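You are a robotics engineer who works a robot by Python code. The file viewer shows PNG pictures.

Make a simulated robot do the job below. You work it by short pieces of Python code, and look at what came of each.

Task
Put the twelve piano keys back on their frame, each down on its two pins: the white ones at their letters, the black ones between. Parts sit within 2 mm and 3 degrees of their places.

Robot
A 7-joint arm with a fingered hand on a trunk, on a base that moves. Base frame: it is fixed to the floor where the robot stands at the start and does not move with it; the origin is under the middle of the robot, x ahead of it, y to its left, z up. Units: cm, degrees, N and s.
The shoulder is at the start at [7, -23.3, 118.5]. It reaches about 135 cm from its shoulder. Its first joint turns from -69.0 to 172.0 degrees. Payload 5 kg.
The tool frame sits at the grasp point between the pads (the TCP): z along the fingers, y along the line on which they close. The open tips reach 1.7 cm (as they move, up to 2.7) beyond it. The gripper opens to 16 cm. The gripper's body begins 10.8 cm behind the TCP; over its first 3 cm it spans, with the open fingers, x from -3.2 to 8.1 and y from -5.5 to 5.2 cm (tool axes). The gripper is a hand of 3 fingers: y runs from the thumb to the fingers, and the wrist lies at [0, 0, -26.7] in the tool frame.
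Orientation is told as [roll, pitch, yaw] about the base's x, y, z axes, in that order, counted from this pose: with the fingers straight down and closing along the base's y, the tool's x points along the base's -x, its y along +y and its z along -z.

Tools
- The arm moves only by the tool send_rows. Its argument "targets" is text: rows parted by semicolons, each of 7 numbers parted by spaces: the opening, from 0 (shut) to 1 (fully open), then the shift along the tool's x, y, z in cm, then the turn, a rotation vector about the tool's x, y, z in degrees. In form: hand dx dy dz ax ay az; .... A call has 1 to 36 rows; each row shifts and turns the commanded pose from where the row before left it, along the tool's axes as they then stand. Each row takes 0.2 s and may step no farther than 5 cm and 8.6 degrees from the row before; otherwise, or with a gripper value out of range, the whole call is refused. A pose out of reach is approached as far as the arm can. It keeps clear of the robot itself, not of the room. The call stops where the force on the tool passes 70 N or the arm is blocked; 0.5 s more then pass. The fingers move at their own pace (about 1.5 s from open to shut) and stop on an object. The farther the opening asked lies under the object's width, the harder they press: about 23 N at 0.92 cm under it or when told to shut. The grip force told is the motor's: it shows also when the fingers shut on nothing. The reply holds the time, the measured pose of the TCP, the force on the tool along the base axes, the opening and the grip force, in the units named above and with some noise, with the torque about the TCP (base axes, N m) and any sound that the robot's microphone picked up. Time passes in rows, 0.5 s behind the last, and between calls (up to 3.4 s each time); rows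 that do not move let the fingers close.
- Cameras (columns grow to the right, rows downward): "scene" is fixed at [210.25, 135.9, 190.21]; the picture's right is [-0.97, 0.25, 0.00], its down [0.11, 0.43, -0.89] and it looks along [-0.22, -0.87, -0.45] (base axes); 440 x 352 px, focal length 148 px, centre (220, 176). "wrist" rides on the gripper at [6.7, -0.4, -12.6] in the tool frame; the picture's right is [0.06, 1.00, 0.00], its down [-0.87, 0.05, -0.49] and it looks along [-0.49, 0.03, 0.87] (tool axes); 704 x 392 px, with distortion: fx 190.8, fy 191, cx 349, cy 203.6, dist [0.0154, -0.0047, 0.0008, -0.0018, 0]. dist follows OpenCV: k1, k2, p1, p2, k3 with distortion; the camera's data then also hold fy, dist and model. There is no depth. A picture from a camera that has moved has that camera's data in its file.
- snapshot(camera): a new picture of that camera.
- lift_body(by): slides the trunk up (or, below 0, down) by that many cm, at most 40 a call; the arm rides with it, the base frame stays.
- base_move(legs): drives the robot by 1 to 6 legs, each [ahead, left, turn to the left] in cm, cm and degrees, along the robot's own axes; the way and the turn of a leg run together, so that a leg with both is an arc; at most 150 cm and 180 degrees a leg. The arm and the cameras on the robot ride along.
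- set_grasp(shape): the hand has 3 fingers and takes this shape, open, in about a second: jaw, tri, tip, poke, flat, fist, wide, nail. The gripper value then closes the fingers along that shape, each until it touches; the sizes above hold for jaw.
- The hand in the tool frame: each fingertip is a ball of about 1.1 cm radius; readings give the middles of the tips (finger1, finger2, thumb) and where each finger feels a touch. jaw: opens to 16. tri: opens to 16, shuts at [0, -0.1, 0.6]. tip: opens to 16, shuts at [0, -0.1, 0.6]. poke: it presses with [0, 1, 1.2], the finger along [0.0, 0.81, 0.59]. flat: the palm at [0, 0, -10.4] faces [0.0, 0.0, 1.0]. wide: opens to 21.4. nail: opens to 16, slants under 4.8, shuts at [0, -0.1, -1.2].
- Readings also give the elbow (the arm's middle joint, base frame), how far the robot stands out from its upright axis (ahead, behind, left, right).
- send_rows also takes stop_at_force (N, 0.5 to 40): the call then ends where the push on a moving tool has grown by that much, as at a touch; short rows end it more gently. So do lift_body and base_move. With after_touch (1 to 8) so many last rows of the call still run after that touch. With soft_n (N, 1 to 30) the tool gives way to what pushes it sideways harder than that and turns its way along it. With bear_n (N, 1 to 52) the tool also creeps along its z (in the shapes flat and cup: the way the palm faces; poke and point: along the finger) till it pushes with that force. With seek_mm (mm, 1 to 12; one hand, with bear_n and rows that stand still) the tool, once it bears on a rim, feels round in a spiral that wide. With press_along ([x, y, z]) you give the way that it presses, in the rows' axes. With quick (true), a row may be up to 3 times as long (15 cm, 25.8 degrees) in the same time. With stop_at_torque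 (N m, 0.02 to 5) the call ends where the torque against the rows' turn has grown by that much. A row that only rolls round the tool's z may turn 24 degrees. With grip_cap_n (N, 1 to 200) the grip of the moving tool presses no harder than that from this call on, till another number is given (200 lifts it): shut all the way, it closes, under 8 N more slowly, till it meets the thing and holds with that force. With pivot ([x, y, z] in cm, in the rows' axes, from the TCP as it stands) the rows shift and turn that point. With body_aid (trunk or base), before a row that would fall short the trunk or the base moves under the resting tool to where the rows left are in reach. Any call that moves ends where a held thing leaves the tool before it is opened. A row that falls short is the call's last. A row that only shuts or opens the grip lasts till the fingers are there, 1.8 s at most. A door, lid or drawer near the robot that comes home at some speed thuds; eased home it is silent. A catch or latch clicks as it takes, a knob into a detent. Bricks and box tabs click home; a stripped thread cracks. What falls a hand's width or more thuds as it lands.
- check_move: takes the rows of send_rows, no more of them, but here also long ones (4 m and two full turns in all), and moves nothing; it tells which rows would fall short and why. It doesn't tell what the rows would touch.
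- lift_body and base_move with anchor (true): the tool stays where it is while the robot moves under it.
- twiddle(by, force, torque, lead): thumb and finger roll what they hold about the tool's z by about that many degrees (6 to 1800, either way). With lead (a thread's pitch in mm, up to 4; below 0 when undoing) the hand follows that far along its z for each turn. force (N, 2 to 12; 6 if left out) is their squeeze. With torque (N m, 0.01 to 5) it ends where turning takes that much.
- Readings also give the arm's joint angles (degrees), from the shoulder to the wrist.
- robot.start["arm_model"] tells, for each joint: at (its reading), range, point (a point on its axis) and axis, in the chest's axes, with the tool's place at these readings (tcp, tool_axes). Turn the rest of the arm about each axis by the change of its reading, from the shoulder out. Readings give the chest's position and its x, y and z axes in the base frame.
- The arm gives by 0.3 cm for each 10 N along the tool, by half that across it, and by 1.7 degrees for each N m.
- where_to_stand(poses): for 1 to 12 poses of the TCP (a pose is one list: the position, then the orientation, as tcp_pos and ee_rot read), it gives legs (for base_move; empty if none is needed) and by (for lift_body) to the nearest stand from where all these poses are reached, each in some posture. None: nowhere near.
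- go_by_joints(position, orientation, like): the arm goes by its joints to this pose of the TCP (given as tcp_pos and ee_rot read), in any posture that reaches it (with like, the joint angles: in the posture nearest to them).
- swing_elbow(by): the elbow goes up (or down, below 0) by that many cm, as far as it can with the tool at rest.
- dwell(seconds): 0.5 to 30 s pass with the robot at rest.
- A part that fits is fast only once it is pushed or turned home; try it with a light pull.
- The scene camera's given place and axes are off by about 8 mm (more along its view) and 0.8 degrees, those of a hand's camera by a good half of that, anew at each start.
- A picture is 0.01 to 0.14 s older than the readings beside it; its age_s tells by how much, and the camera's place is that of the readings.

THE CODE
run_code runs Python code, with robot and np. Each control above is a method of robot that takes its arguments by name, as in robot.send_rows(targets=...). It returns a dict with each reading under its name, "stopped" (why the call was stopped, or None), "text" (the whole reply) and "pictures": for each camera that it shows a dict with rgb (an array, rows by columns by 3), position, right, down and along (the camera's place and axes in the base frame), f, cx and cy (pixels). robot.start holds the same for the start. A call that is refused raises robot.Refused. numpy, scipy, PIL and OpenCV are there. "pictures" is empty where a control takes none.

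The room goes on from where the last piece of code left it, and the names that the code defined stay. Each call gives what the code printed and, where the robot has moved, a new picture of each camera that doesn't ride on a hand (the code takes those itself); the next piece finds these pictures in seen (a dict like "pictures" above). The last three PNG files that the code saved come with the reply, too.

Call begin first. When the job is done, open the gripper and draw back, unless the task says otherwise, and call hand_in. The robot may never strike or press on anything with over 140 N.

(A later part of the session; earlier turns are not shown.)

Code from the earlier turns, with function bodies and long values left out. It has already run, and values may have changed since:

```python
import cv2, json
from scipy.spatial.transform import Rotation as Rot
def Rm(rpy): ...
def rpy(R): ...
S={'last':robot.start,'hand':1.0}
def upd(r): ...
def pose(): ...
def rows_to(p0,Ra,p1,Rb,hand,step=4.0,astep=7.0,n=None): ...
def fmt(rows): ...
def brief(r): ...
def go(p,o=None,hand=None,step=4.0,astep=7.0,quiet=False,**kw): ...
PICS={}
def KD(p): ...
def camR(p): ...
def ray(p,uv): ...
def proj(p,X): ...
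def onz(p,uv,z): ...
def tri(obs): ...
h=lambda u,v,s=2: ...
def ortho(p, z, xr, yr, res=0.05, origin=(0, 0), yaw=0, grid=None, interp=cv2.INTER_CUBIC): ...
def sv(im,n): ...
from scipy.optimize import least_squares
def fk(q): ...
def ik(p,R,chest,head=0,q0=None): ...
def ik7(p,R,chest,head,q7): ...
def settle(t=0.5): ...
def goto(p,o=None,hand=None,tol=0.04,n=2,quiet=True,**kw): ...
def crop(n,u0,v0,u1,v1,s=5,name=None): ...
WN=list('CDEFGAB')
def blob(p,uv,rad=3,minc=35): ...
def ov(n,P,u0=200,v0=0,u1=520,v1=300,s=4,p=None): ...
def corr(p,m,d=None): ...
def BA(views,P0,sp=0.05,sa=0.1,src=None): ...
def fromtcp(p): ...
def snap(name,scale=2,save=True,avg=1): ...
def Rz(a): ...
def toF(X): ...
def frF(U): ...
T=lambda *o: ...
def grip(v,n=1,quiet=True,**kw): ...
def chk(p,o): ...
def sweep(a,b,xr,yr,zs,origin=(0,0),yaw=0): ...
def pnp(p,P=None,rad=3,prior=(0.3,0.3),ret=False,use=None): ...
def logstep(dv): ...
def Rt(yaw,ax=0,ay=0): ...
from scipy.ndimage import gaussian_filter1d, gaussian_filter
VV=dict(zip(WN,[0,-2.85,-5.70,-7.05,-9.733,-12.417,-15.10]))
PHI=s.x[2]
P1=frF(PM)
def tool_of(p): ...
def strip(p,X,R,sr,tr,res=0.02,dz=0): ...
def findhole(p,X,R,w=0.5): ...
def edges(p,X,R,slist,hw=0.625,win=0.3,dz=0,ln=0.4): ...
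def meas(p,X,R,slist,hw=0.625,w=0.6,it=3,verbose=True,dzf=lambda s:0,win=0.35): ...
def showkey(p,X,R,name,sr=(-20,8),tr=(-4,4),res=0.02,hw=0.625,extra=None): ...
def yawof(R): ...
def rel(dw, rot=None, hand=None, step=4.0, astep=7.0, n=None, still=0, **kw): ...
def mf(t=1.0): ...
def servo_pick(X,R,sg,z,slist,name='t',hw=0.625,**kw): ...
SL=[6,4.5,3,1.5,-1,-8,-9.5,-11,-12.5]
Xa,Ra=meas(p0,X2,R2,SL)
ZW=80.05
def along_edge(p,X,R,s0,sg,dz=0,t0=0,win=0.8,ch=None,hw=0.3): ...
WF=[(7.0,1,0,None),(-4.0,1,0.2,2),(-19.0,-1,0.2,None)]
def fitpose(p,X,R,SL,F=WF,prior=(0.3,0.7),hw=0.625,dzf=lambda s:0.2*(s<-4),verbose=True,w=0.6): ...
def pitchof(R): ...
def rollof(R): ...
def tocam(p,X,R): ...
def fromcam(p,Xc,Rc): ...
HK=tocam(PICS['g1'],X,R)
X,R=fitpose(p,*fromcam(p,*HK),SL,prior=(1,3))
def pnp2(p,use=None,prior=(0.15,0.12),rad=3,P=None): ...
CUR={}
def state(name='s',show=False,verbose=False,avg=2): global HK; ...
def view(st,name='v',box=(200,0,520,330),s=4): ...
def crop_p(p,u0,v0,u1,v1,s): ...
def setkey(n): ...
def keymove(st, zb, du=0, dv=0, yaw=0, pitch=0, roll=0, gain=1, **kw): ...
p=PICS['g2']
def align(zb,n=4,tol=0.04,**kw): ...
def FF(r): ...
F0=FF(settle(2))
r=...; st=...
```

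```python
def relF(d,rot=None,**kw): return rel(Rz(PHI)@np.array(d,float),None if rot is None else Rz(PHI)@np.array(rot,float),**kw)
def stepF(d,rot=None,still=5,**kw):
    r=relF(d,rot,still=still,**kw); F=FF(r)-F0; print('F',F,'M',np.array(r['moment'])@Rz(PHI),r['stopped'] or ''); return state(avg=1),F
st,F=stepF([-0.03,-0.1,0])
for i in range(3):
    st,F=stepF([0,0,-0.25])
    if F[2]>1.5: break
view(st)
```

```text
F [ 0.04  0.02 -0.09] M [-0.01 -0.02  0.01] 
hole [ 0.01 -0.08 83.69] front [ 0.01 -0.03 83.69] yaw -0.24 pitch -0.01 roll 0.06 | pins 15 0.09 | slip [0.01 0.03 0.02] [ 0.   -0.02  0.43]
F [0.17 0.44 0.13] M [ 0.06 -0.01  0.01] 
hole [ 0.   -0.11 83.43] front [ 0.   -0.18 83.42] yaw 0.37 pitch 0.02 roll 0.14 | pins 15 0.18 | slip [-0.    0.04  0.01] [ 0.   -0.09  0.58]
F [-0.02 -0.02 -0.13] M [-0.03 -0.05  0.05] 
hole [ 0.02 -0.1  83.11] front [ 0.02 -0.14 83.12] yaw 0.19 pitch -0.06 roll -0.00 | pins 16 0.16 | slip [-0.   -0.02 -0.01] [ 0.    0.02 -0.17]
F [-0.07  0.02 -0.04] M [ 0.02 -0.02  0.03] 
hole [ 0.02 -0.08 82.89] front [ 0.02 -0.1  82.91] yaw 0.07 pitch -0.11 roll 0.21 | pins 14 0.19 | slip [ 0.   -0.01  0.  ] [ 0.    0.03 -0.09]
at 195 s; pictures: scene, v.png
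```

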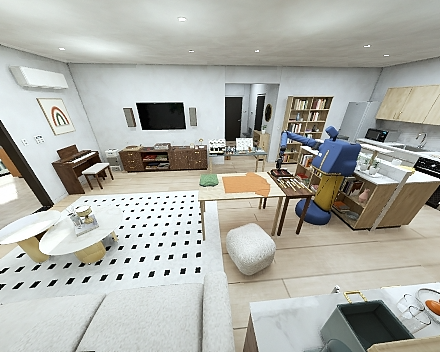

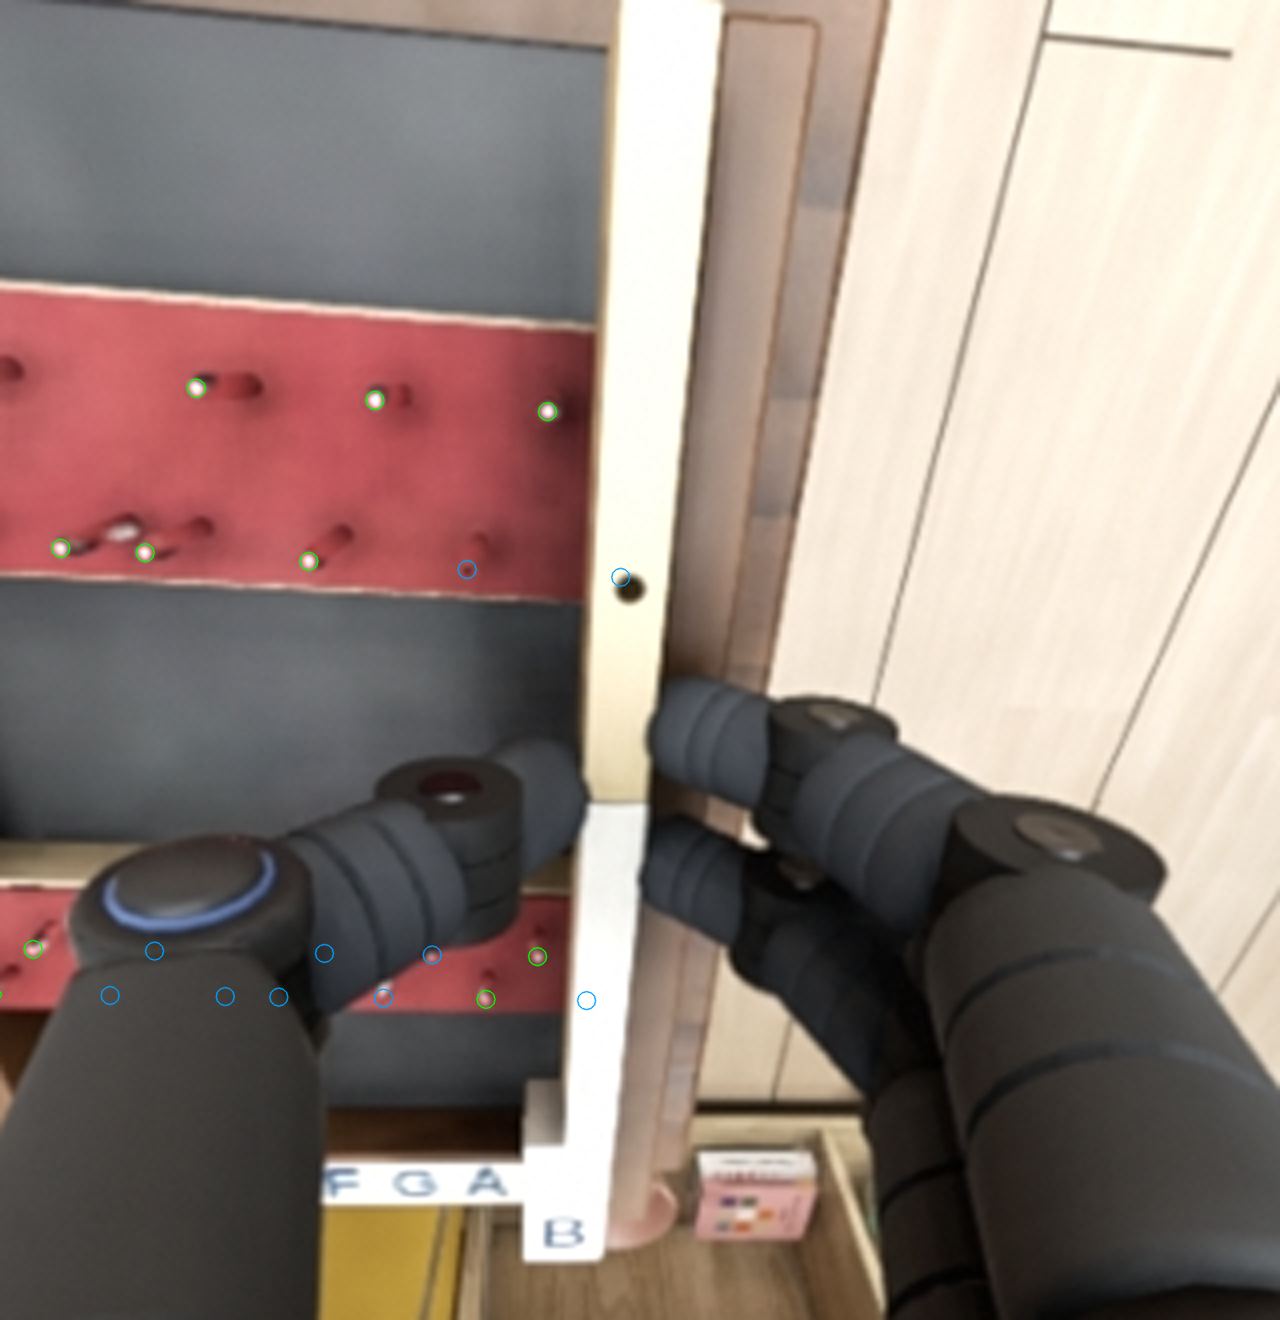

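```python
st,F=stepF([0,0.03,-0.2])
for i in range(5):
    st,F=stepF([0,0,-0.2]); print(S['last'].get('touch'))
    if F[2]>1.2: break
view(st)
```

```text
F [ 0.43  0.38 -0.28] M [ 0.01  0.01 -0.01] 
hole [ 0.01 -0.09 82.72] front [ 0.01 -0.08 82.73] yaw -0.00 pitch -0.05 roll 0.12 | pins 15 0.12 | slip [-0.02 -0.01 -0.03] [ 0.    0.04 -0.1 ]
F [ 0.1  -0.49  0.14] M [ 0.   -0.03  0.  ] 
hole [ 0.03 -0.   82.53] front [ 0.03  0.03 82.55] yaw -0.16 pitch -0.07 roll 0.10 | pins 15 0.13 | slip [ 0.01 -0.01  0.01] [ 0.    0.01 -0.12]
[[1.48, 0.61, 0.62], [-1.51, 0.6, 0.59], [-0.02, -0.67, 0.46]]
F [ 0.2  -0.13  0.03] M [-0.02 -0.    0.  ] 
hole [ 0.04  0.01 82.25] front [ 0.04  0.05 82.27] yaw -0.19 pitch -0.13 roll 0.19 | pins 14 0.10 | slip [ 0. -0. -0.] [-0.   -0.01 -0.05]
[[1.47, 0.57, 0.62], [-1.43, 0.65, 0.6], [0.09, -0.61, 0.55]]
F [-0.16 -0.93  0.42] M [-0.01 -0.02  0.02] 
hole [ 0.03  0.04 82.06] front [ 0.03  0.06 81.9 ] yaw -0.07 pitch 0.78 roll 0.08 | pins 15 0.12 | slip [-0.04  0.04 -0.02] [-0.   -0.84  0.14]
[[1.43, 0.53, 0.46], [-1.46, 0.64, 0.53], [0.04, -0.62, 0.47]]
F [-0.08 -0.78 -0.16] M [-0.06 -0.02 -0.02] 
hole [ 0.02  0.05 81.89] front [ 0.02  0.07 81.73] yaw -0.08 pitch 0.80 roll 0.13 | pins 14 0.20 | slip [-0.    0.    0.01] [-0.   -0.09  0.01]
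[[1.55, 0.49, 0.53], [-1.51, 0.61, 0.56], [0.05, -0.59, 0.51]]
F [-0.43 -1.18  0.51] M [-0.02 -0.01 -0.02] 
hole [ 0.01  0.06 81.67] front [ 0.01  0.08 81.5 ] yaw -0.08 pitch 0.83 roll 0.06 | pins 13 0.13 | slip [-0.01  0.01 -0.01] [-0.   -0.03 -0.01]
[[1.46, 0.56, 0.56], [-1.53, 0.7, 0.65], [-0.05, -0.58, 0.47]]
at 203 s; pictures: scene, v.png
```

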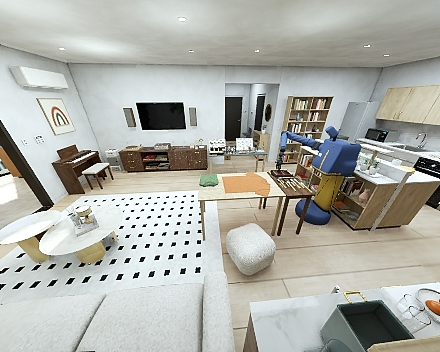

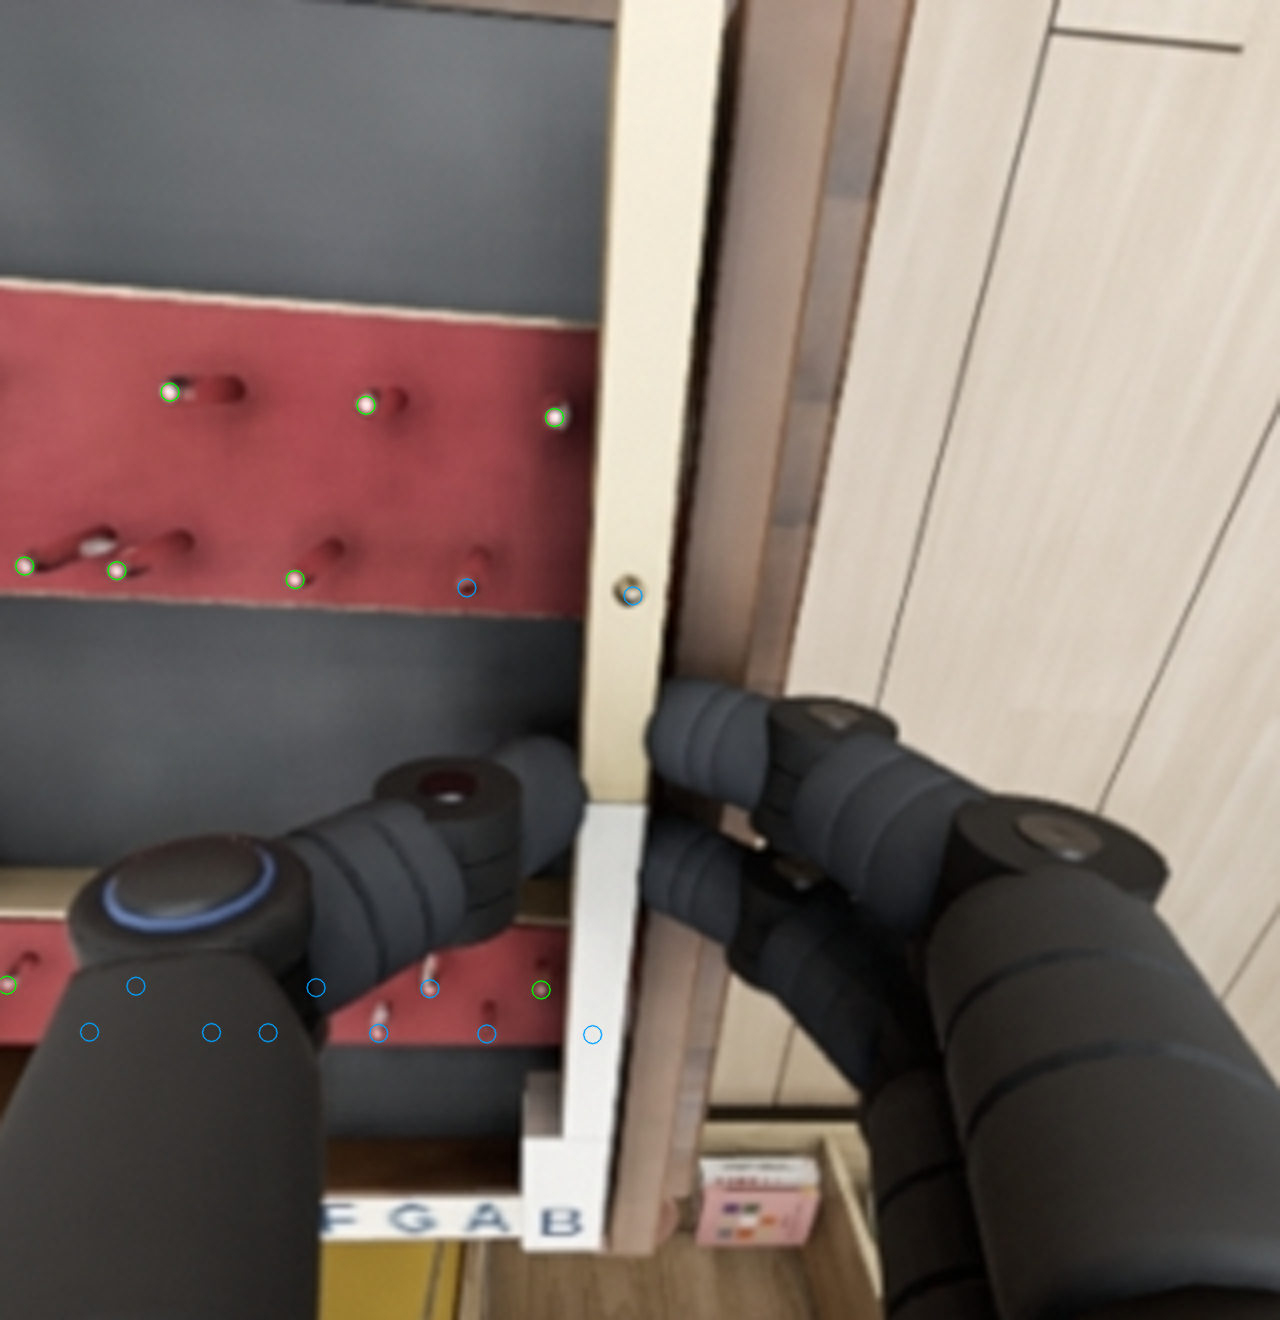

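```python
st,F=stepF([0,-0.08,-0.05])
r=grip(0.14,3); brief(r); r=settle(0.5); print(r['text'][-300:])
st=state()
r=rel([0,0,3],step=1,still=3); brief(r)
def seated(n,name='s',show=True):
    p=snap(name,save=False,avg=2); q,ii,e=pnp2(p,use=CUR.get('use')); PICS[name]=q
    X,R=fitpose(q,frF([CUR['u'],VV[n],83.5]),Rz(PHI),CUR['SL'],F=CUR['F'],dzf=CUR['dzf'],hw=CUR['hw'],prior=(1,3),w=0.2)
    print(n,'top hole',toF(X)-[CUR['u'],VV[n],0],'yaw %.2f pitch %.2f'%(yawof(R)-PHI,pitchof(R)),len(ii),e)
    if show: view(dict(p=q,ii=ii))
    return X,R
seated('B')
```

```text
F [0.09 0.65 1.89] M [-0.02 -0.04  0.  ] 
hole [ 0.03 -0.05 81.7 ] front [ 0.03 -0.07 81.56] yaw 0.09 pitch 0.68 roll 0.07 | pins 15 0.14 | slip [ 0.01 -0.01  0.02] [-0.    0.19  0.11]
t 206.1 pos [57.41, -63.67, 83.99] rot [2.6, -1.0, 170.3] F [0.4, 1.1, 2.5] M [-0.08, -0.02, 0.01] w 2.27 g 0.0 stop None
.9, 4.4, -108.4]
elbow: [34.6, -92.81, 137.35]
trunk travel left (down, up): [-62.7, 31.3]
robot x, y, heading: [-4.02, -27.19, -8.5]
stands out: [75.2, 28.0, 28.0, 69.8]
chest position: [-3.43, -27.6, 123.82]
chest axes: [[0.9887, -0.1501, -0.0042], [0.1501, 0.9887, 0.0042], [0.0035, -0.0047, 1.0]]
hole [ 0.2   0.04 81.77] front [ 0.2  -0.   81.65] yaw 0.19 pitch 0.61 roll 0.07 | pins 16 0.13 | slip [0.18 0.1  0.08] [-0.    0.17  0.1 ]
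t 208.0 pos [57.22, -63.6, 86.85] rot [2.6, -1.0, 170.3] F [0.4, -0.8, 0.2] M [0.0, 0.03, -0.02] w 2.22 g 0.0 stop None
hole dia 0.37 contrast 92, line off -0.018, widths [1.26 1.26 1.26 1.26 1.28 1.29 1.31 1.31 1.31] res [-0.   -0.01  0.01  0.01 -0.    0.   -0.    0.   -0.  ]
along [0.0, np.float64(7.58), np.float64(-4.0), np.float64(-19.0)] res [ 3.86 -2.21 -7.1   1.58  1.07  0.84]
B top hole [ 0.34  0.09 84.57] yaw 0.20 pitch 2.51 12 0.1152279910279917
at 208 s; pictures: scene, v.png
```

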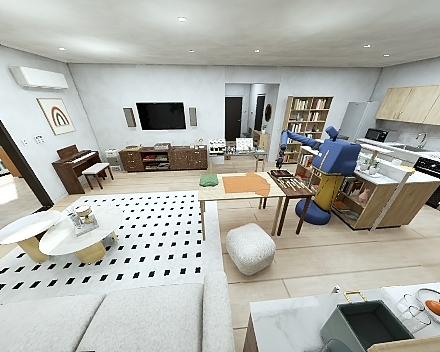

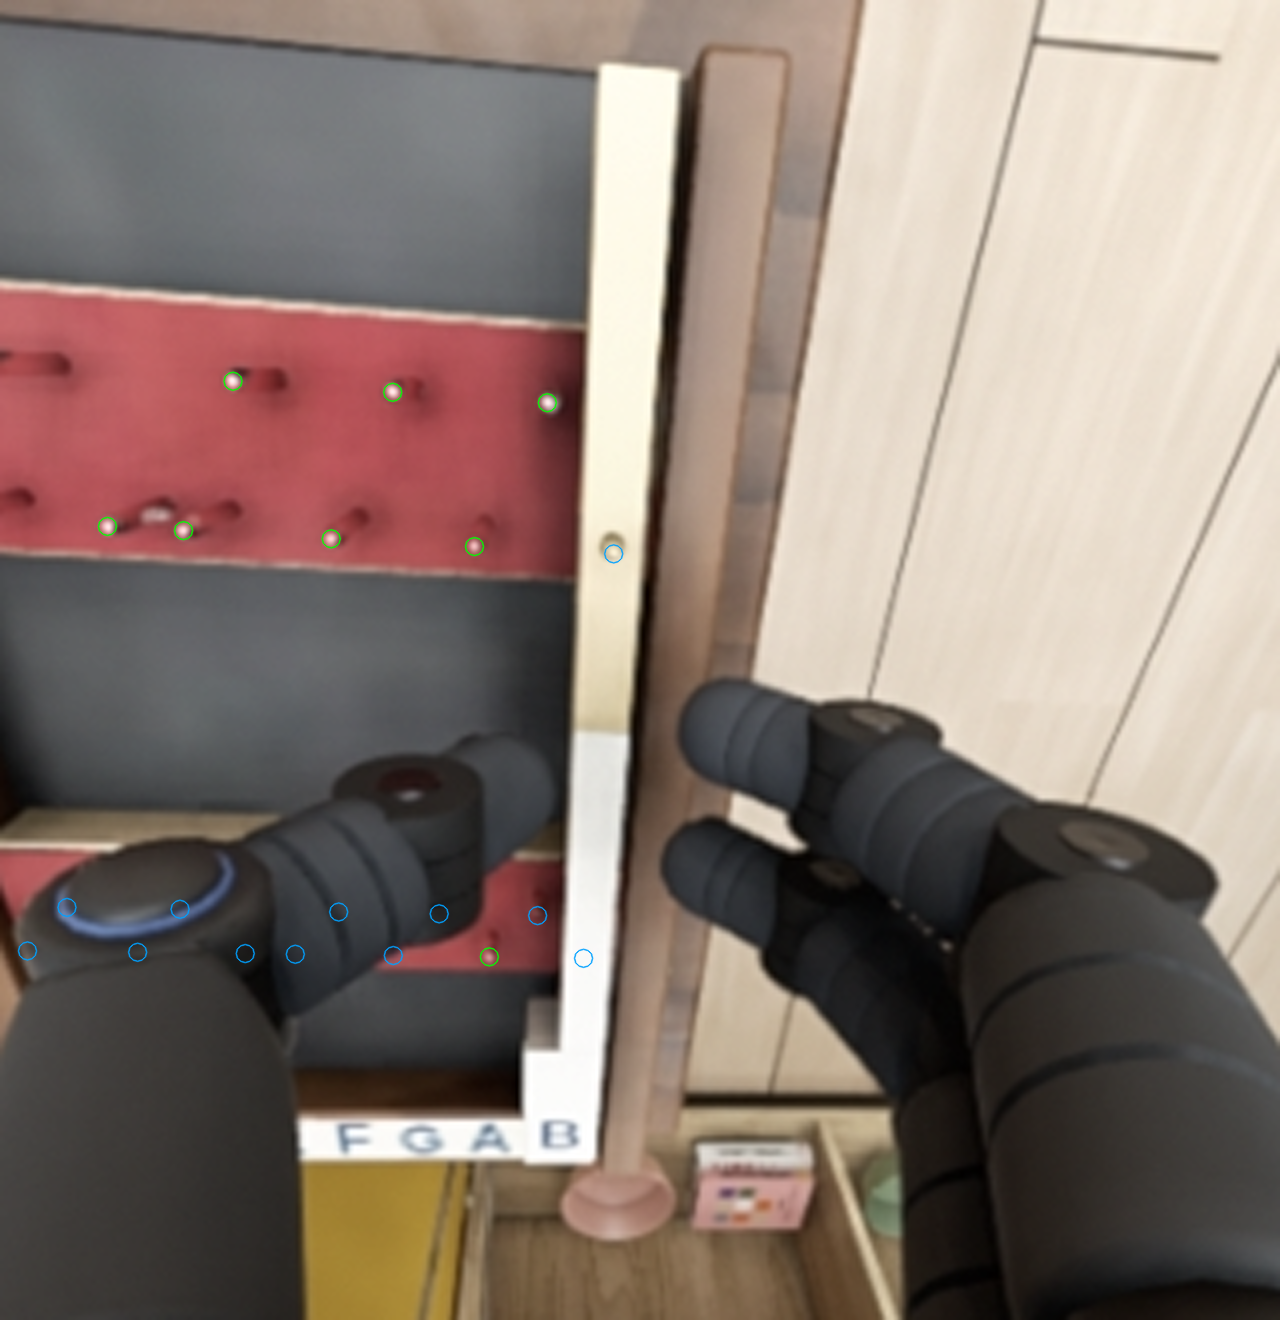

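```python
def seatfit(q,n,z0=83.4,verbose=True):
    white=n in WN; F=WF if white else BF; u=0 if white else 2.5
    X=frF([u,VV[n],z0]);R=Rz(PHI); x=np.zeros(3)
    for it in range(3):
        c=(q['position']-X)@R; ob=[]
        for s0,sg,dz,ch in F:
            e=along_edge(q,X,R,s0,sg,dz,ch=ch,win=0.8 if it==0 else 0.4)
            if e is not None: ob.append((s0,dz,e))
        def f(x):
            a=np.radians(x[2]);o=[]
            for s0,dz,e in ob:
                ps=x[0]+s0*np.cos(a)-dz*np.sin(a);pz=x[1]+s0*np.sin(a)+dz*np.cos(a)
                o.append((np.arctan2(ps-c[0],c[2]-pz)-np.arctan2(e-c[0],c[2]-dz))*191/0.2)
            return np.r_[o,(toF(X)[0]-u+x[0])/0.06]
        s=least_squares(f,[0,0,0]);x=s.x; X=X+x[0]*R[:,0]+x[1]*R[:,2]; R=R@Rot.from_euler('y',-x[2],degrees=True).as_matrix()
    if verbose: print(n,'top at hole',toF(X)-[u,VV[n],0],'pitch %.2f'%pitchof(R),'res',s.fun)
    return X,R
X,R=seatfit(PICS['s'],'B'); showkey(PICS['s'],X,R,'k')
r=go(frF([-8,-4,88]),Rt(PHI+180,0),hand=0.5,quiet=True); settle(0.5)
p=snap('t',avg=2); q,ii,e=pnp2(p); PICS['t']=q; print(len(ii),e)
# the key's left side face, seen as a vertical plane
Rs=Rz(PHI)@np.array([[1,0,0],[0,0,1],[0,1,0]]).T.astype(float)
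im,ss,ts=strip(q,frF([0,VV['B']+0.62,82]),Rs,(-15,8),(-2.5,2.5),0.02); im=im.copy()
for z in np.arange(80,84.6,0.5): im[::6,int(round((2.5-(z-82))/0.02))]=(0,255,255) if z!=82 else (0,255,0)
sv(np.ascontiguousarray(np.rot90(im,-1)),'o1')
```

```text
B top at hole [ 0.07 -0.   83.48] pitch -0.32 res [-0.19 -0.21  0.07  1.2 ]
18 0.18309461850613185
at 210 s; pictures: scene, k.png, t.png, o1.png
```

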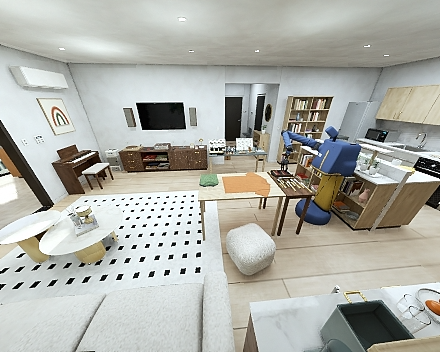

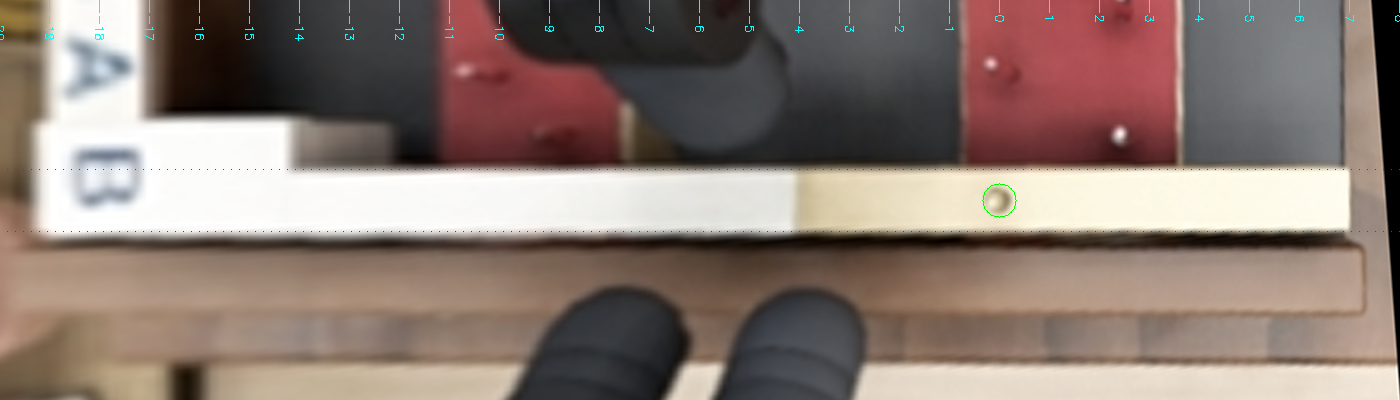

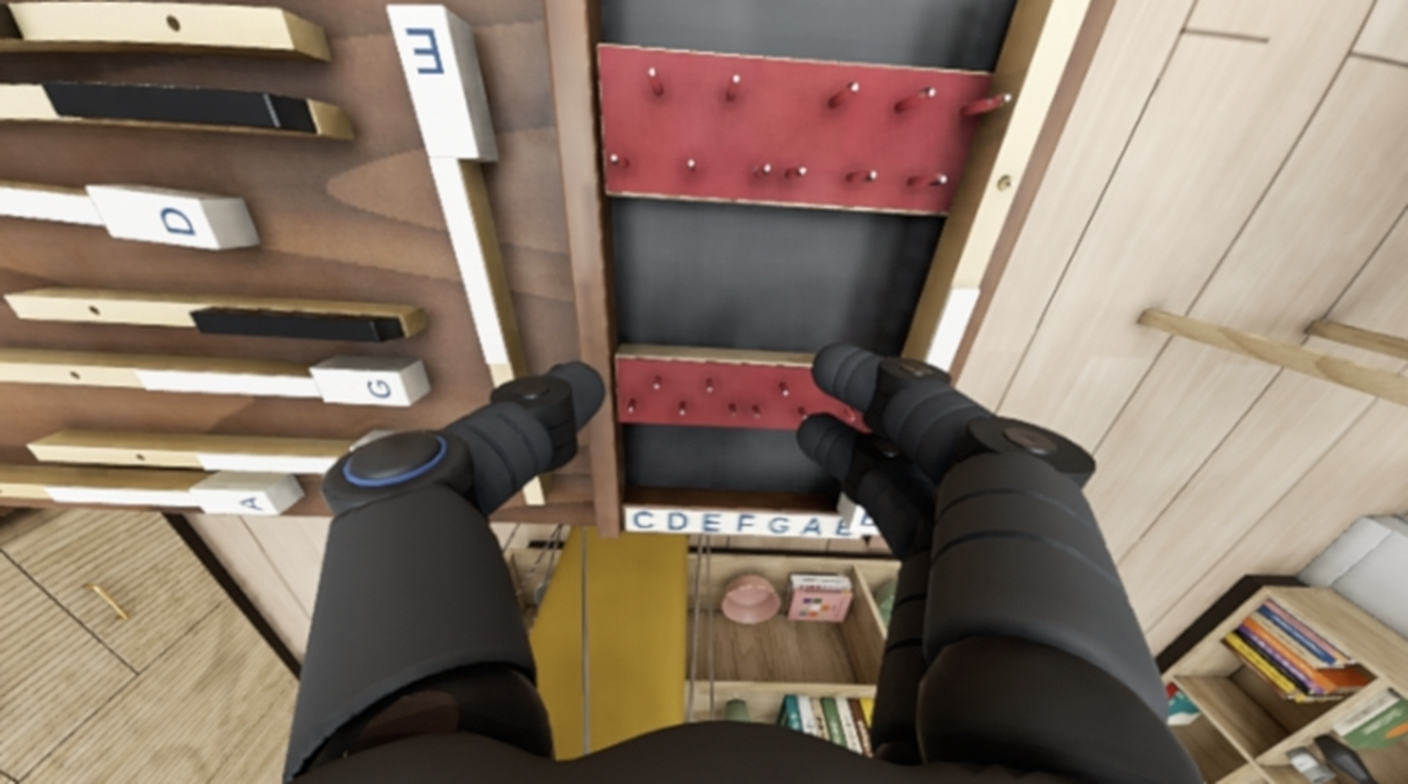

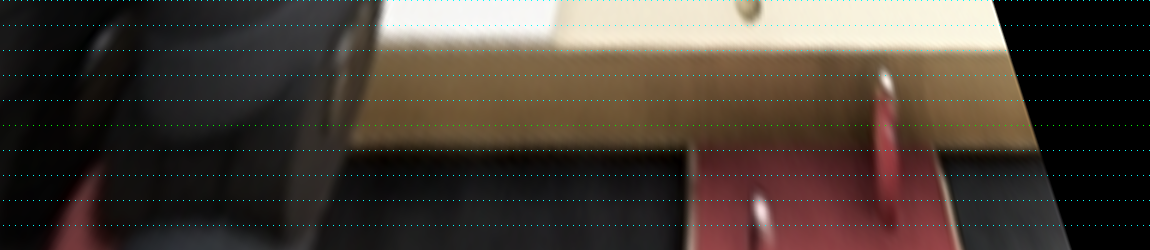

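```python
S['R']=None
print(chk([50.7,3.5,88],[0,0,81])); print(chk([50.7,3.5,80.3],[0,0,81]))
r=go(frF([-8,-4,92]),None,hand=0.16,quiet=True)
r=go([50.7,3.5,90],Rt(81,-3),quiet=True); r=settle(0.5); print(r['text'])
p=snap('d6',avg=2)
```

```text
every row is in reach
fingertips at the last pose, as now bent (base frame): [[45.5, 2.6, 87.3], [45.9, 5.5, 87.3], [55.7, 2.5, 87.4]]
every row is in reach
fingertips at the last pose, as now bent (base frame): [[45.5, 2.6, 79.6], [45.9, 5.5, 79.6], [55.7, 2.5, 79.7]]
clock: 214.1
tcp_pos: [50.83, 3.51, 89.7]
ee_rot: [3.2, 0.1, 81.2]
contact_force: [0.7, -0.2, -0.3]
mean force: [0.48, -0.05, 0.32]
moment: [-0.02, -0.02, 0.03]
width: 2.56
grasp_force: 0.0
shape: jaw
fingertips: [[1.47, 2.38, 0.6], [-1.45, 2.33, 0.62], [-0.03, -2.34, 0.5]]
joint angles: [105.3, -17.6, -101.2, 93.8, -72.0, 16.3, 22.5]
elbow: [52.86, -38.61, 136.81]
trunk travel left (down, up): [-62.7, 31.3]
robot x, y, heading: [-4.02, -27.19, -8.5]
stands out: [67.3, 28.0, 43.8, 31.9]
chest position: [-3.41, -26.86, 123.56]
chest axes: [[0.9887, -0.1499, -0.0042], [0.1499, 0.9887, -0.0004], [0.0042, -0.0002, 1.0]]
at 214 s; pictures: scene, d6.png
```

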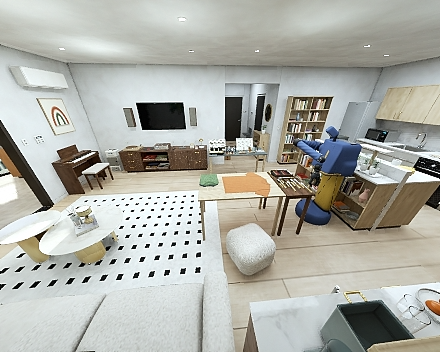

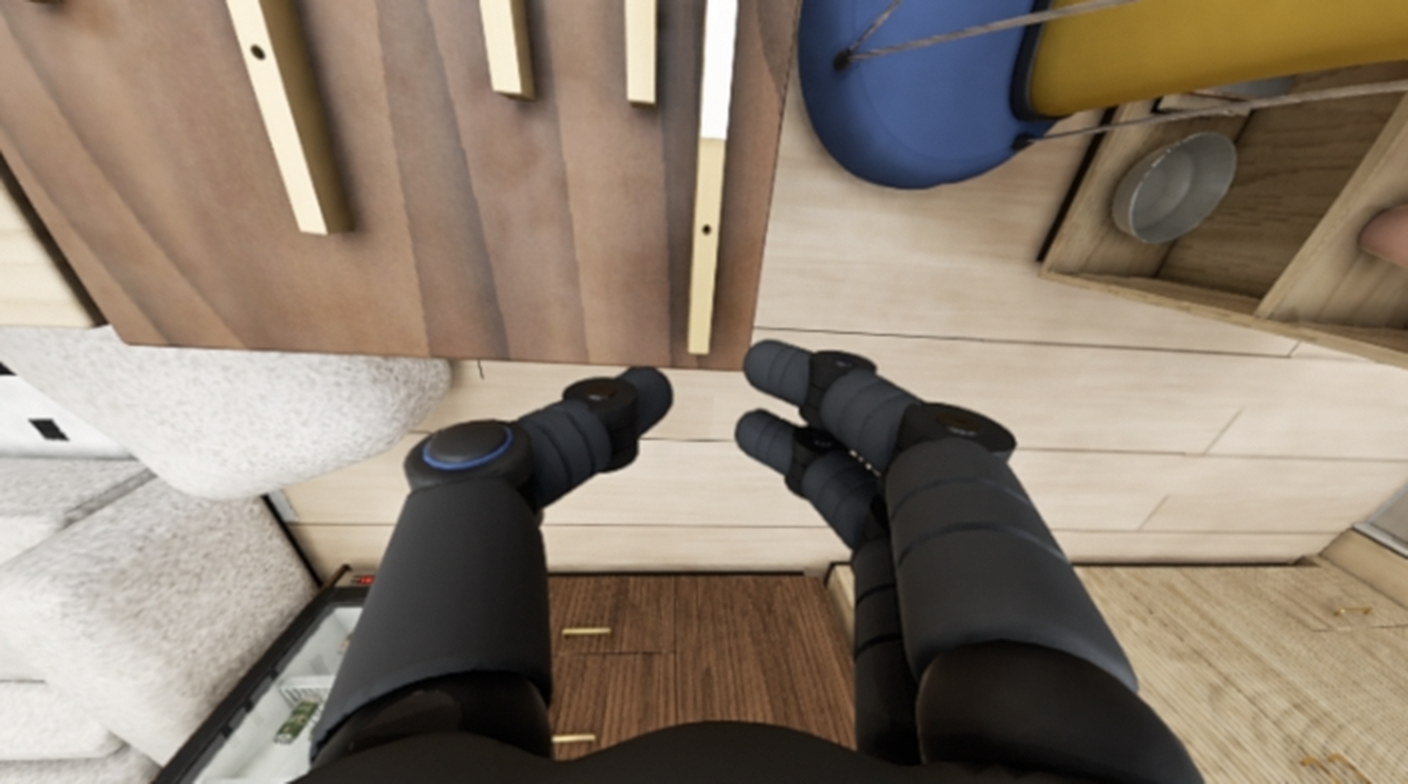

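```python
print(tool_of(PICS['g0'])[0][2]-80.11)
WFA=[(7.0,1,0,None),(-4.0,1,0.2,2)]
SLA=[2.2,1.2,-1,-2,-3,-4.8]
def hover_step(X,R,sg,dz,flip,SL,F,dzf,hw=0.615,ax=-3,ay=0,tg=0,prior=(0.15,0.2),w=0.6,name='t',move=True,verbose=False,**kw):
    # measure the lying key, then move the tool to s=sg, dz above the key's wood top
    p=snap(name,save=False,avg=2); X=np.r_[X[:2],ZW]; R=Rz(yawof(R))
    X,R=fitpose(p,X,R,SL,F=F,prior=prior,hw=hw,dzf=dzf,verbose=verbose,w=w)
    t,Rc=tool_of(p); S['R']=Rc; Rg=Rt(yawof(R)+(180 if flip else 0),ax,ay)
    tgt=X+sg*R[:,0]*[1,1,0]+tg*R[:,1]+[0,0,dz]; rv=np.degrees(Rot.from_matrix(Rg@Rc.T).as_rotvec())
    print('key',X,'yaw %.2f pitch %.2f'%(yawof(R),pitchof(R)),'move(key axes)',(tgt-t)@Rz(yawof(R)),'turn',rv)
    if move:
        r=rel(tgt-t,rv,still=3,**kw)
        if r['stopped']: print('STOP',r['stopped'])
    return X,R
dzw=lambda s:0.2*(s<-4)
X=onz(PICS['d6'],h(706,229),ZW)[0]; R=Rz(81)
X,R=hover_step(X,R,5.25,3.0,False,SLA,WFA,dzw,step=1.5,verbose=True)
X,R=hover_step(X,R,5.25,2.2,False,SLA,WFA,dzw,verbose=True)
X,R=hover_step(X,R,5.25,0.17,False,SLA,WFA,dzw,step=0.4,stop_at_force=5)
X,R=hover_step(X,R,5.25,0.17,False,SLA,WFA,dzw,verbose=True)
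X,R=hover_step(X,R,5.25,0.17,False,SLA,WFA,dzw,verbose=True,move=False)
snap('g0');
```

```text
0.3040788782757744
hole dia 0.40 contrast 181, line off -0.010, widths [1.31 1.3  1.3  1.26 1.27 1.28] res [-0.    0.   -0.    0.01 -0.   -0.  ]
along [0.0, np.float64(7.01), np.float64(-3.99)] res [ 0.28 -0.26 -0.33  0.07  0.1 ]
key [49.52 -1.72 80.06] yaw 80.79 pitch 0.02 move(key axes) [-0.19  0.42 -6.69] turn [-0.05 -0.29 -0.44]
hole dia 0.43 contrast 185, line off -0.010, widths [1.29 1.29 1.27 1.25 1.26 1.27] res [-0.  0. -0.  0. -0.  0.]
along [0.0, np.float64(7.0), np.float64(-4.0)] res [-0.05  0.1   0.02 -0.27 -0.06]
key [49.58 -1.77 80.01] yaw 80.70 pitch -0.01 move(key axes) [ 0.13 -0.02 -1.02] turn [ 0.1  -0.01  0.13]
key [49.58 -1.67 79.98] yaw 80.82 pitch -0.05 move(key axes) [ 0.02 -0.   -1.98] turn [ 0.13 -0.01  0.09]
hole dia 0.45 contrast 172, line off -0.008, widths [1.26 1.28 1.25 1.23 1.25 1.25] res [ 0.   -0.01  0.    0.   -0.   -0.  ]
along [0.0, np.float64(7.0), np.float64(-4.0)] res [ 0.06  0.05 -0.14 -0.67 -0.02]
key [49.47 -1.65 79.95] yaw 80.78 pitch -0.00 move(key axes) [ 0.02  0.08 -0.03] turn [ 0.02 -0.12  0.1 ]
hole dia 0.46 contrast 175, line off -0.012, widths [1.28 1.28 1.27 1.26 1.25 1.27] res [ 0.   -0.01  0.    0.    0.   -0.  ]
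along [0.0, np.float64(6.99), np.float64(-4.0)] res [-0.16  0.24  0.15 -0.46 -0.22]
key [49.49 -1.78 79.98] yaw 80.80 pitch -0.04 move(key axes) [ 0.07 -0.04 -0.03] turn [ 0.1  -0.05  0.08]
at 220 s; pictures: scene, g0.png
```

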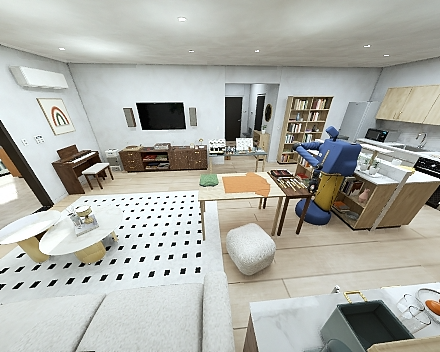

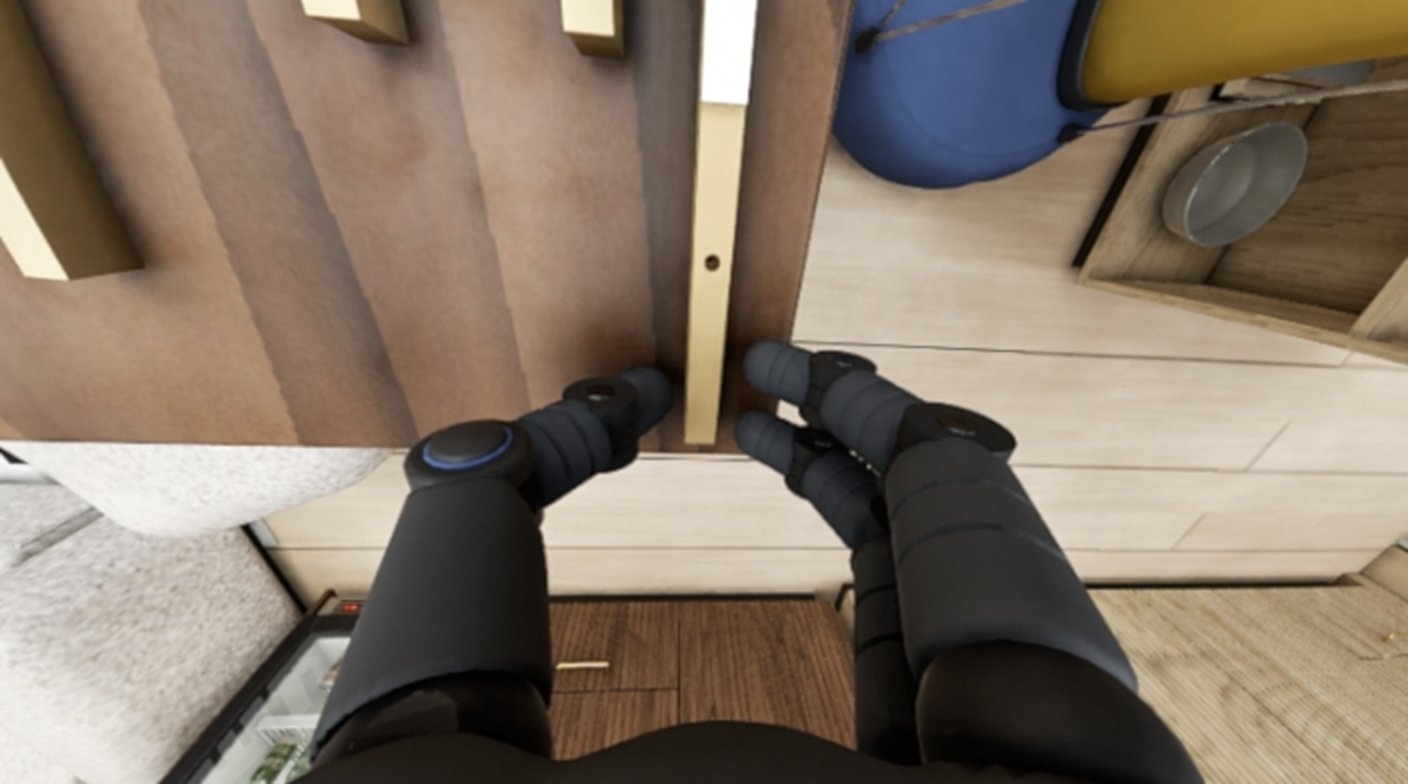

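```python
def inhand(name='t',verbose=False,prior=(0.2,1.5)):
    global HK
    p=snap(name,save=False,avg=2); X,R=fitpose(p,*fromcam(p,*HK),CUR['SL'],F=CUR['F'],dzf=CUR['dzf'],hw=CUR['hw'],prior=prior,verbose=verbose,w=0.3)
    HK=tocam(p,X,R); t,Rc=tool_of(p); S['R']=Rc
    print('t',S['last']['clock'],'hole in tool',Rc.T@(X-t),'yaw %.2f pitch %.2f'%(yawof(R)-yawof(Rc),pitchof(R)),'w',S['last']['width'],S['last'].get('touch'))
    return dict(X=X,R=R,tool=t,p=p)
def setkey(n):
    if n in WN: CUR.update(n=n,u=0,L=11.5,SL=SLA,F=WFA,dzf=dzw,hw=0.62)
setkey('A'); HK=tocam(PICS['t'],X,R)
r=grip(0.0,3,grip_cap_n=15); r=settle(0.5); brief(r); st=inhand()
r=rel([0,0,1.5],step=0.3,still=2); st=inhand(verbose=True)
settle(3); st=inhand(); settle(6); st=inhand(); brief(S['last']); snap('g1');
```

```text
t 222.1 pos [50.27, 3.41, 80.15] rot [3.0, 0.2, 80.8] F [-0.4, 1.0, -0.3] M [0.0, -0.02, -0.03] w 0.67 g 15.4 stop None
t 222.1 hole in tool [5.18 0.15 0.16] yaw 180.64 pitch 0.09 w 0.67 [[1.58, 0.7, 0.58], [-1.52, 0.68, 0.59], [0.03, -0.49, 0.51]]
hole dia 0.45 contrast 173, line off -0.036, widths [1.28 1.3  1.29 1.3  1.29 1.3 ] res [ 0.    0.   -0.   -0.01  0.    0.01]
along [0.0, np.float64(7.01), np.float64(-3.99)] res [ 0.36 -0.4  -0.44  0.4   3.09]
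t 223.6 hole in tool [5.21 0.17 0.08] yaw 179.72 pitch 4.86 w 0.68 [[1.51, 0.73, 0.62], [-1.55, 0.69, 0.56], [-0.08, -0.51, 0.45]]
t 226.6 hole in tool [5.21 0.17 0.09] yaw 179.68 pitch 5.08 w 0.68 [[1.44, 0.73, 0.64], [-1.52, 0.7, 0.61], [-0.01, -0.44, 0.5]]
t 232.6 hole in tool [5.21 0.15 0.09] yaw 179.94 pitch 5.13 w 0.67 [[1.48, 0.64, 0.59], [-1.48, 0.68, 0.6], [0.03, -0.51, 0.53]]
t 232.6 pos [50.43, 3.39, 81.65] rot [3.0, 0.1, 80.8] F [-0.1, -0.2, -0.4] M [0.03, -0.02, -0.01] w 0.67 g 15.1 stop None
at 233 s; pictures: scene, g1.png
```

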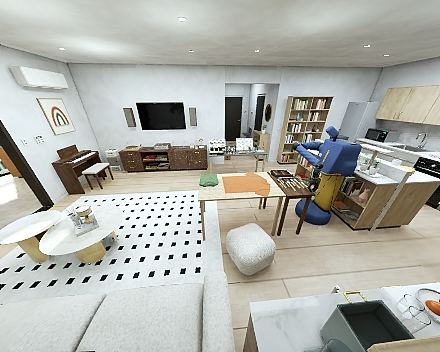

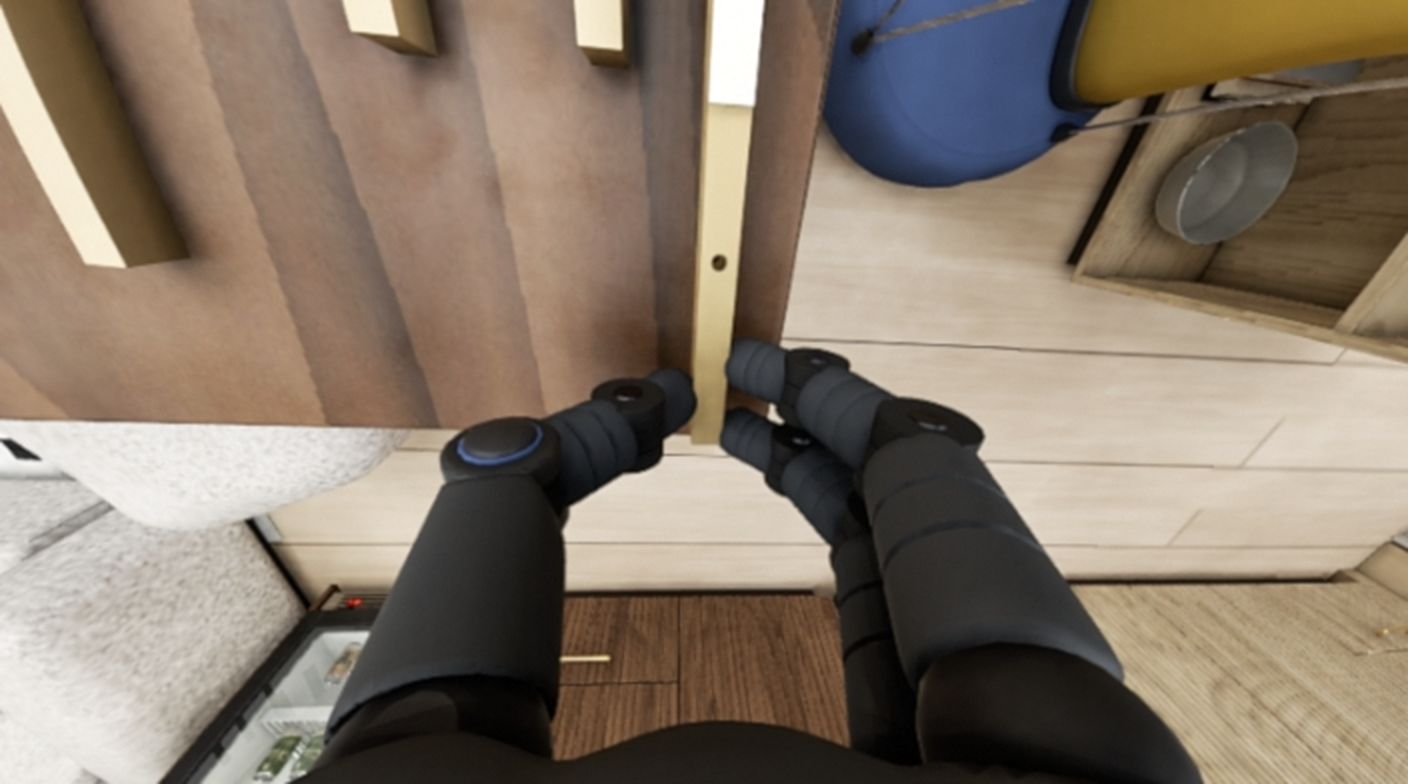

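```python
def fitpose2(p,X,R,ref,sp,SL,F,hw,dzf,prior=(0.03,2.0),w=0.3,verbose=False):
    X=np.array(X,float);R=R.copy();X0,R00=ref
    for it in range(3):
        X,R=meas(p,X,R,SL,hw,it=2 if it==0 else 1,verbose=verbose and it==2,dzf=dzf,w=w if it==0 else 0.2)
        s0,t0,dia,cc=findhole(p,X,R,0.2); X=X+s0*R[:,0]+t0*R[:,1]
        c=(p['position']-X)@R; ob=[(0,0,0.,0.5)]
        for s0,sg,dz,ch in F:
            e=along_edge(p,X,R,s0,sg,dz,ch=ch,win=0.5)
            if e is not None: ob.append((s0,dz,e,1.))
        h0=(X+sp*R[:,0]-X0-sp*R00[:,0])@R[:,2]; a0=np.degrees(np.arcsin(R[:,0]@R00[:,2]))
        def f(x):
            a=np.radians(x[2]);o=[]
            for s0,dz,e,sd in ob:
                ps=x[0]+s0*np.cos(a)-dz*np.sin(a);pz=x[1]+s0*np.sin(a)+dz*np.cos(a)
                o.append((np.arctan2(ps-c[0],c[2]-pz)-np.arctan2(e-c[0],c[2]-dz))*191/0.1/sd)
            return np.r_[o,(x[1]+sp*a+h0)/prior[0],(x[2]+a0)/prior[1]]
        s=least_squares(f,[0,0,0]);x=s.x
        X=X+x[0]*R[:,0]+x[1]*R[:,2]+c[1]*x[1]/c[2]*R[:,1]; R=R@Rot.from_euler('y',-x[2],degrees=True).as_matrix()
    if verbose: print('along',[round(o[2],2) for o in ob],'res',s.fun)
    return X,R
def handfit(p,verbose=False):
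    return fitpose2(p,*fromcam(p,*HK),fromcam(p,*HK0),CUR['sg'],CUR['SL'],CUR['FH'],CUR['hw'],CUR['dzf'],verbose=verbose)
def inhand(name='t',verbose=False):
    global HK
    p=snap(name,save=False,avg=2); X,R=handfit(p,verbose)
    HK=tocam(p,X,R); t,Rc=tool_of(p); S['R']=Rc
    print('t',S['last']['clock'],'hole in tool',Rc.T@(X-t),'yaw %.2f pitch %.2f'%((yawof(R)-yawof(Rc))%360,pitchof(R)),'w',S['last']['width'],S['last'].get('touch'))
    return dict(X=X,R=R,tool=t,p=p)
def state(name='s',show=False,verbose=False,avg=2):
    global HK
    p=snap(name,save=False,avg=avg); q,ii,e=pnp2(p,use=CUR.get('use')); PICS[name]=q
    X,R=handfit(q,verbose)
    hk=tocam(q,X,R); slip=R.T@(X-fromcam(q,*HK0)[0]); srot=np.degrees(Rot.from_matrix(HK0[1].T@hk[1]).as_rotvec()); HK=hk
    S['R']=tool_of(q)[1]
    n=CUR['n']; b=toF(X-2.05*R[:,2])-[CUR['u'],VV[n],0]; fr=toF(X-2.05*R[:,2]-CUR['L']*R[:,0])-[CUR['u']-CUR['L'],VV[n],0]
    st=dict(X=X,R=R,b=b,f=fr,yaw=yawof(R)-PHI,pitch=pitchof(R),roll=rollof(R),tool=tool_of(q)[0],p=q,ii=ii)
    print('hole',b,'front',fr[1:],'yaw %.2f pitch %.2f roll %.2f'%(st['yaw'],st['pitch'],st['roll']),'| pins',len(ii),'%.2f'%e,'| in grip',slip,srot[1:])
    if show: view(st)
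    return st
def setkey(n):
    if n in WN: CUR.update(n=n,u=0,L=11.5,SL=SLA,F=WFA,FH=WFA[1:],dzf=dzw,hw=0.62,sg=5.25)
setkey('A')
p=PICS['g0']; X0_,R0_=fitpose(p,np.r_[49.5,-1.75,ZW],Rz(80.8),SLA,F=WFA,prior=(0.15,0.2),hw=0.62,dzf=dzw); HK0=tocam(p,X0_,R0_); HK=HK0
print(handfit(p,True)[0],pitchof(handfit(p)[1]))
st=inhand(verbose=True)
showkey(st['p'],st['X'],st['R'],'k',sr=(-7,8),tr=(-2,2),res=0.01)
```

```text
hole dia 0.46 contrast 176, line off -0.012, widths [1.28 1.28 1.27 1.26 1.25 1.27] res [ 0.   -0.01  0.   -0.    0.   -0.  ]
along [0.0, np.float64(6.99), np.float64(-4.0)] res [-0.14  0.22  0.13 -0.44 -0.2 ]
hole dia 0.46 contrast 176, line off -0.012, widths [1.28 1.28 1.27 1.26 1.25 1.27] res [ 0.   -0.01  0.   -0.    0.   -0.  ]
along [0.0, np.float64(-4.0)] res [-0.    0.    0.01 -0.04]
[49.48 -1.78 79.99] -0.12328043713783089
hole dia 0.46 contrast 180, line off -0.032, widths [1.3  1.31 1.31 1.31 1.3  1.31] res [ 0.    0.   -0.01 -0.01  0.    0.01]
along [0.0, np.float64(-4.0)] res [ 0.02 -0.03 -0.04  0.35]
t 232.6 hole in tool [5.18 0.18 0.28] yaw 180.44 pitch 0.80 w 0.67 [[1.48, 0.64, 0.59], [-1.48, 0.68, 0.6], [0.03, -0.51, 0.53]]
at 233 s; pictures: k.png
```

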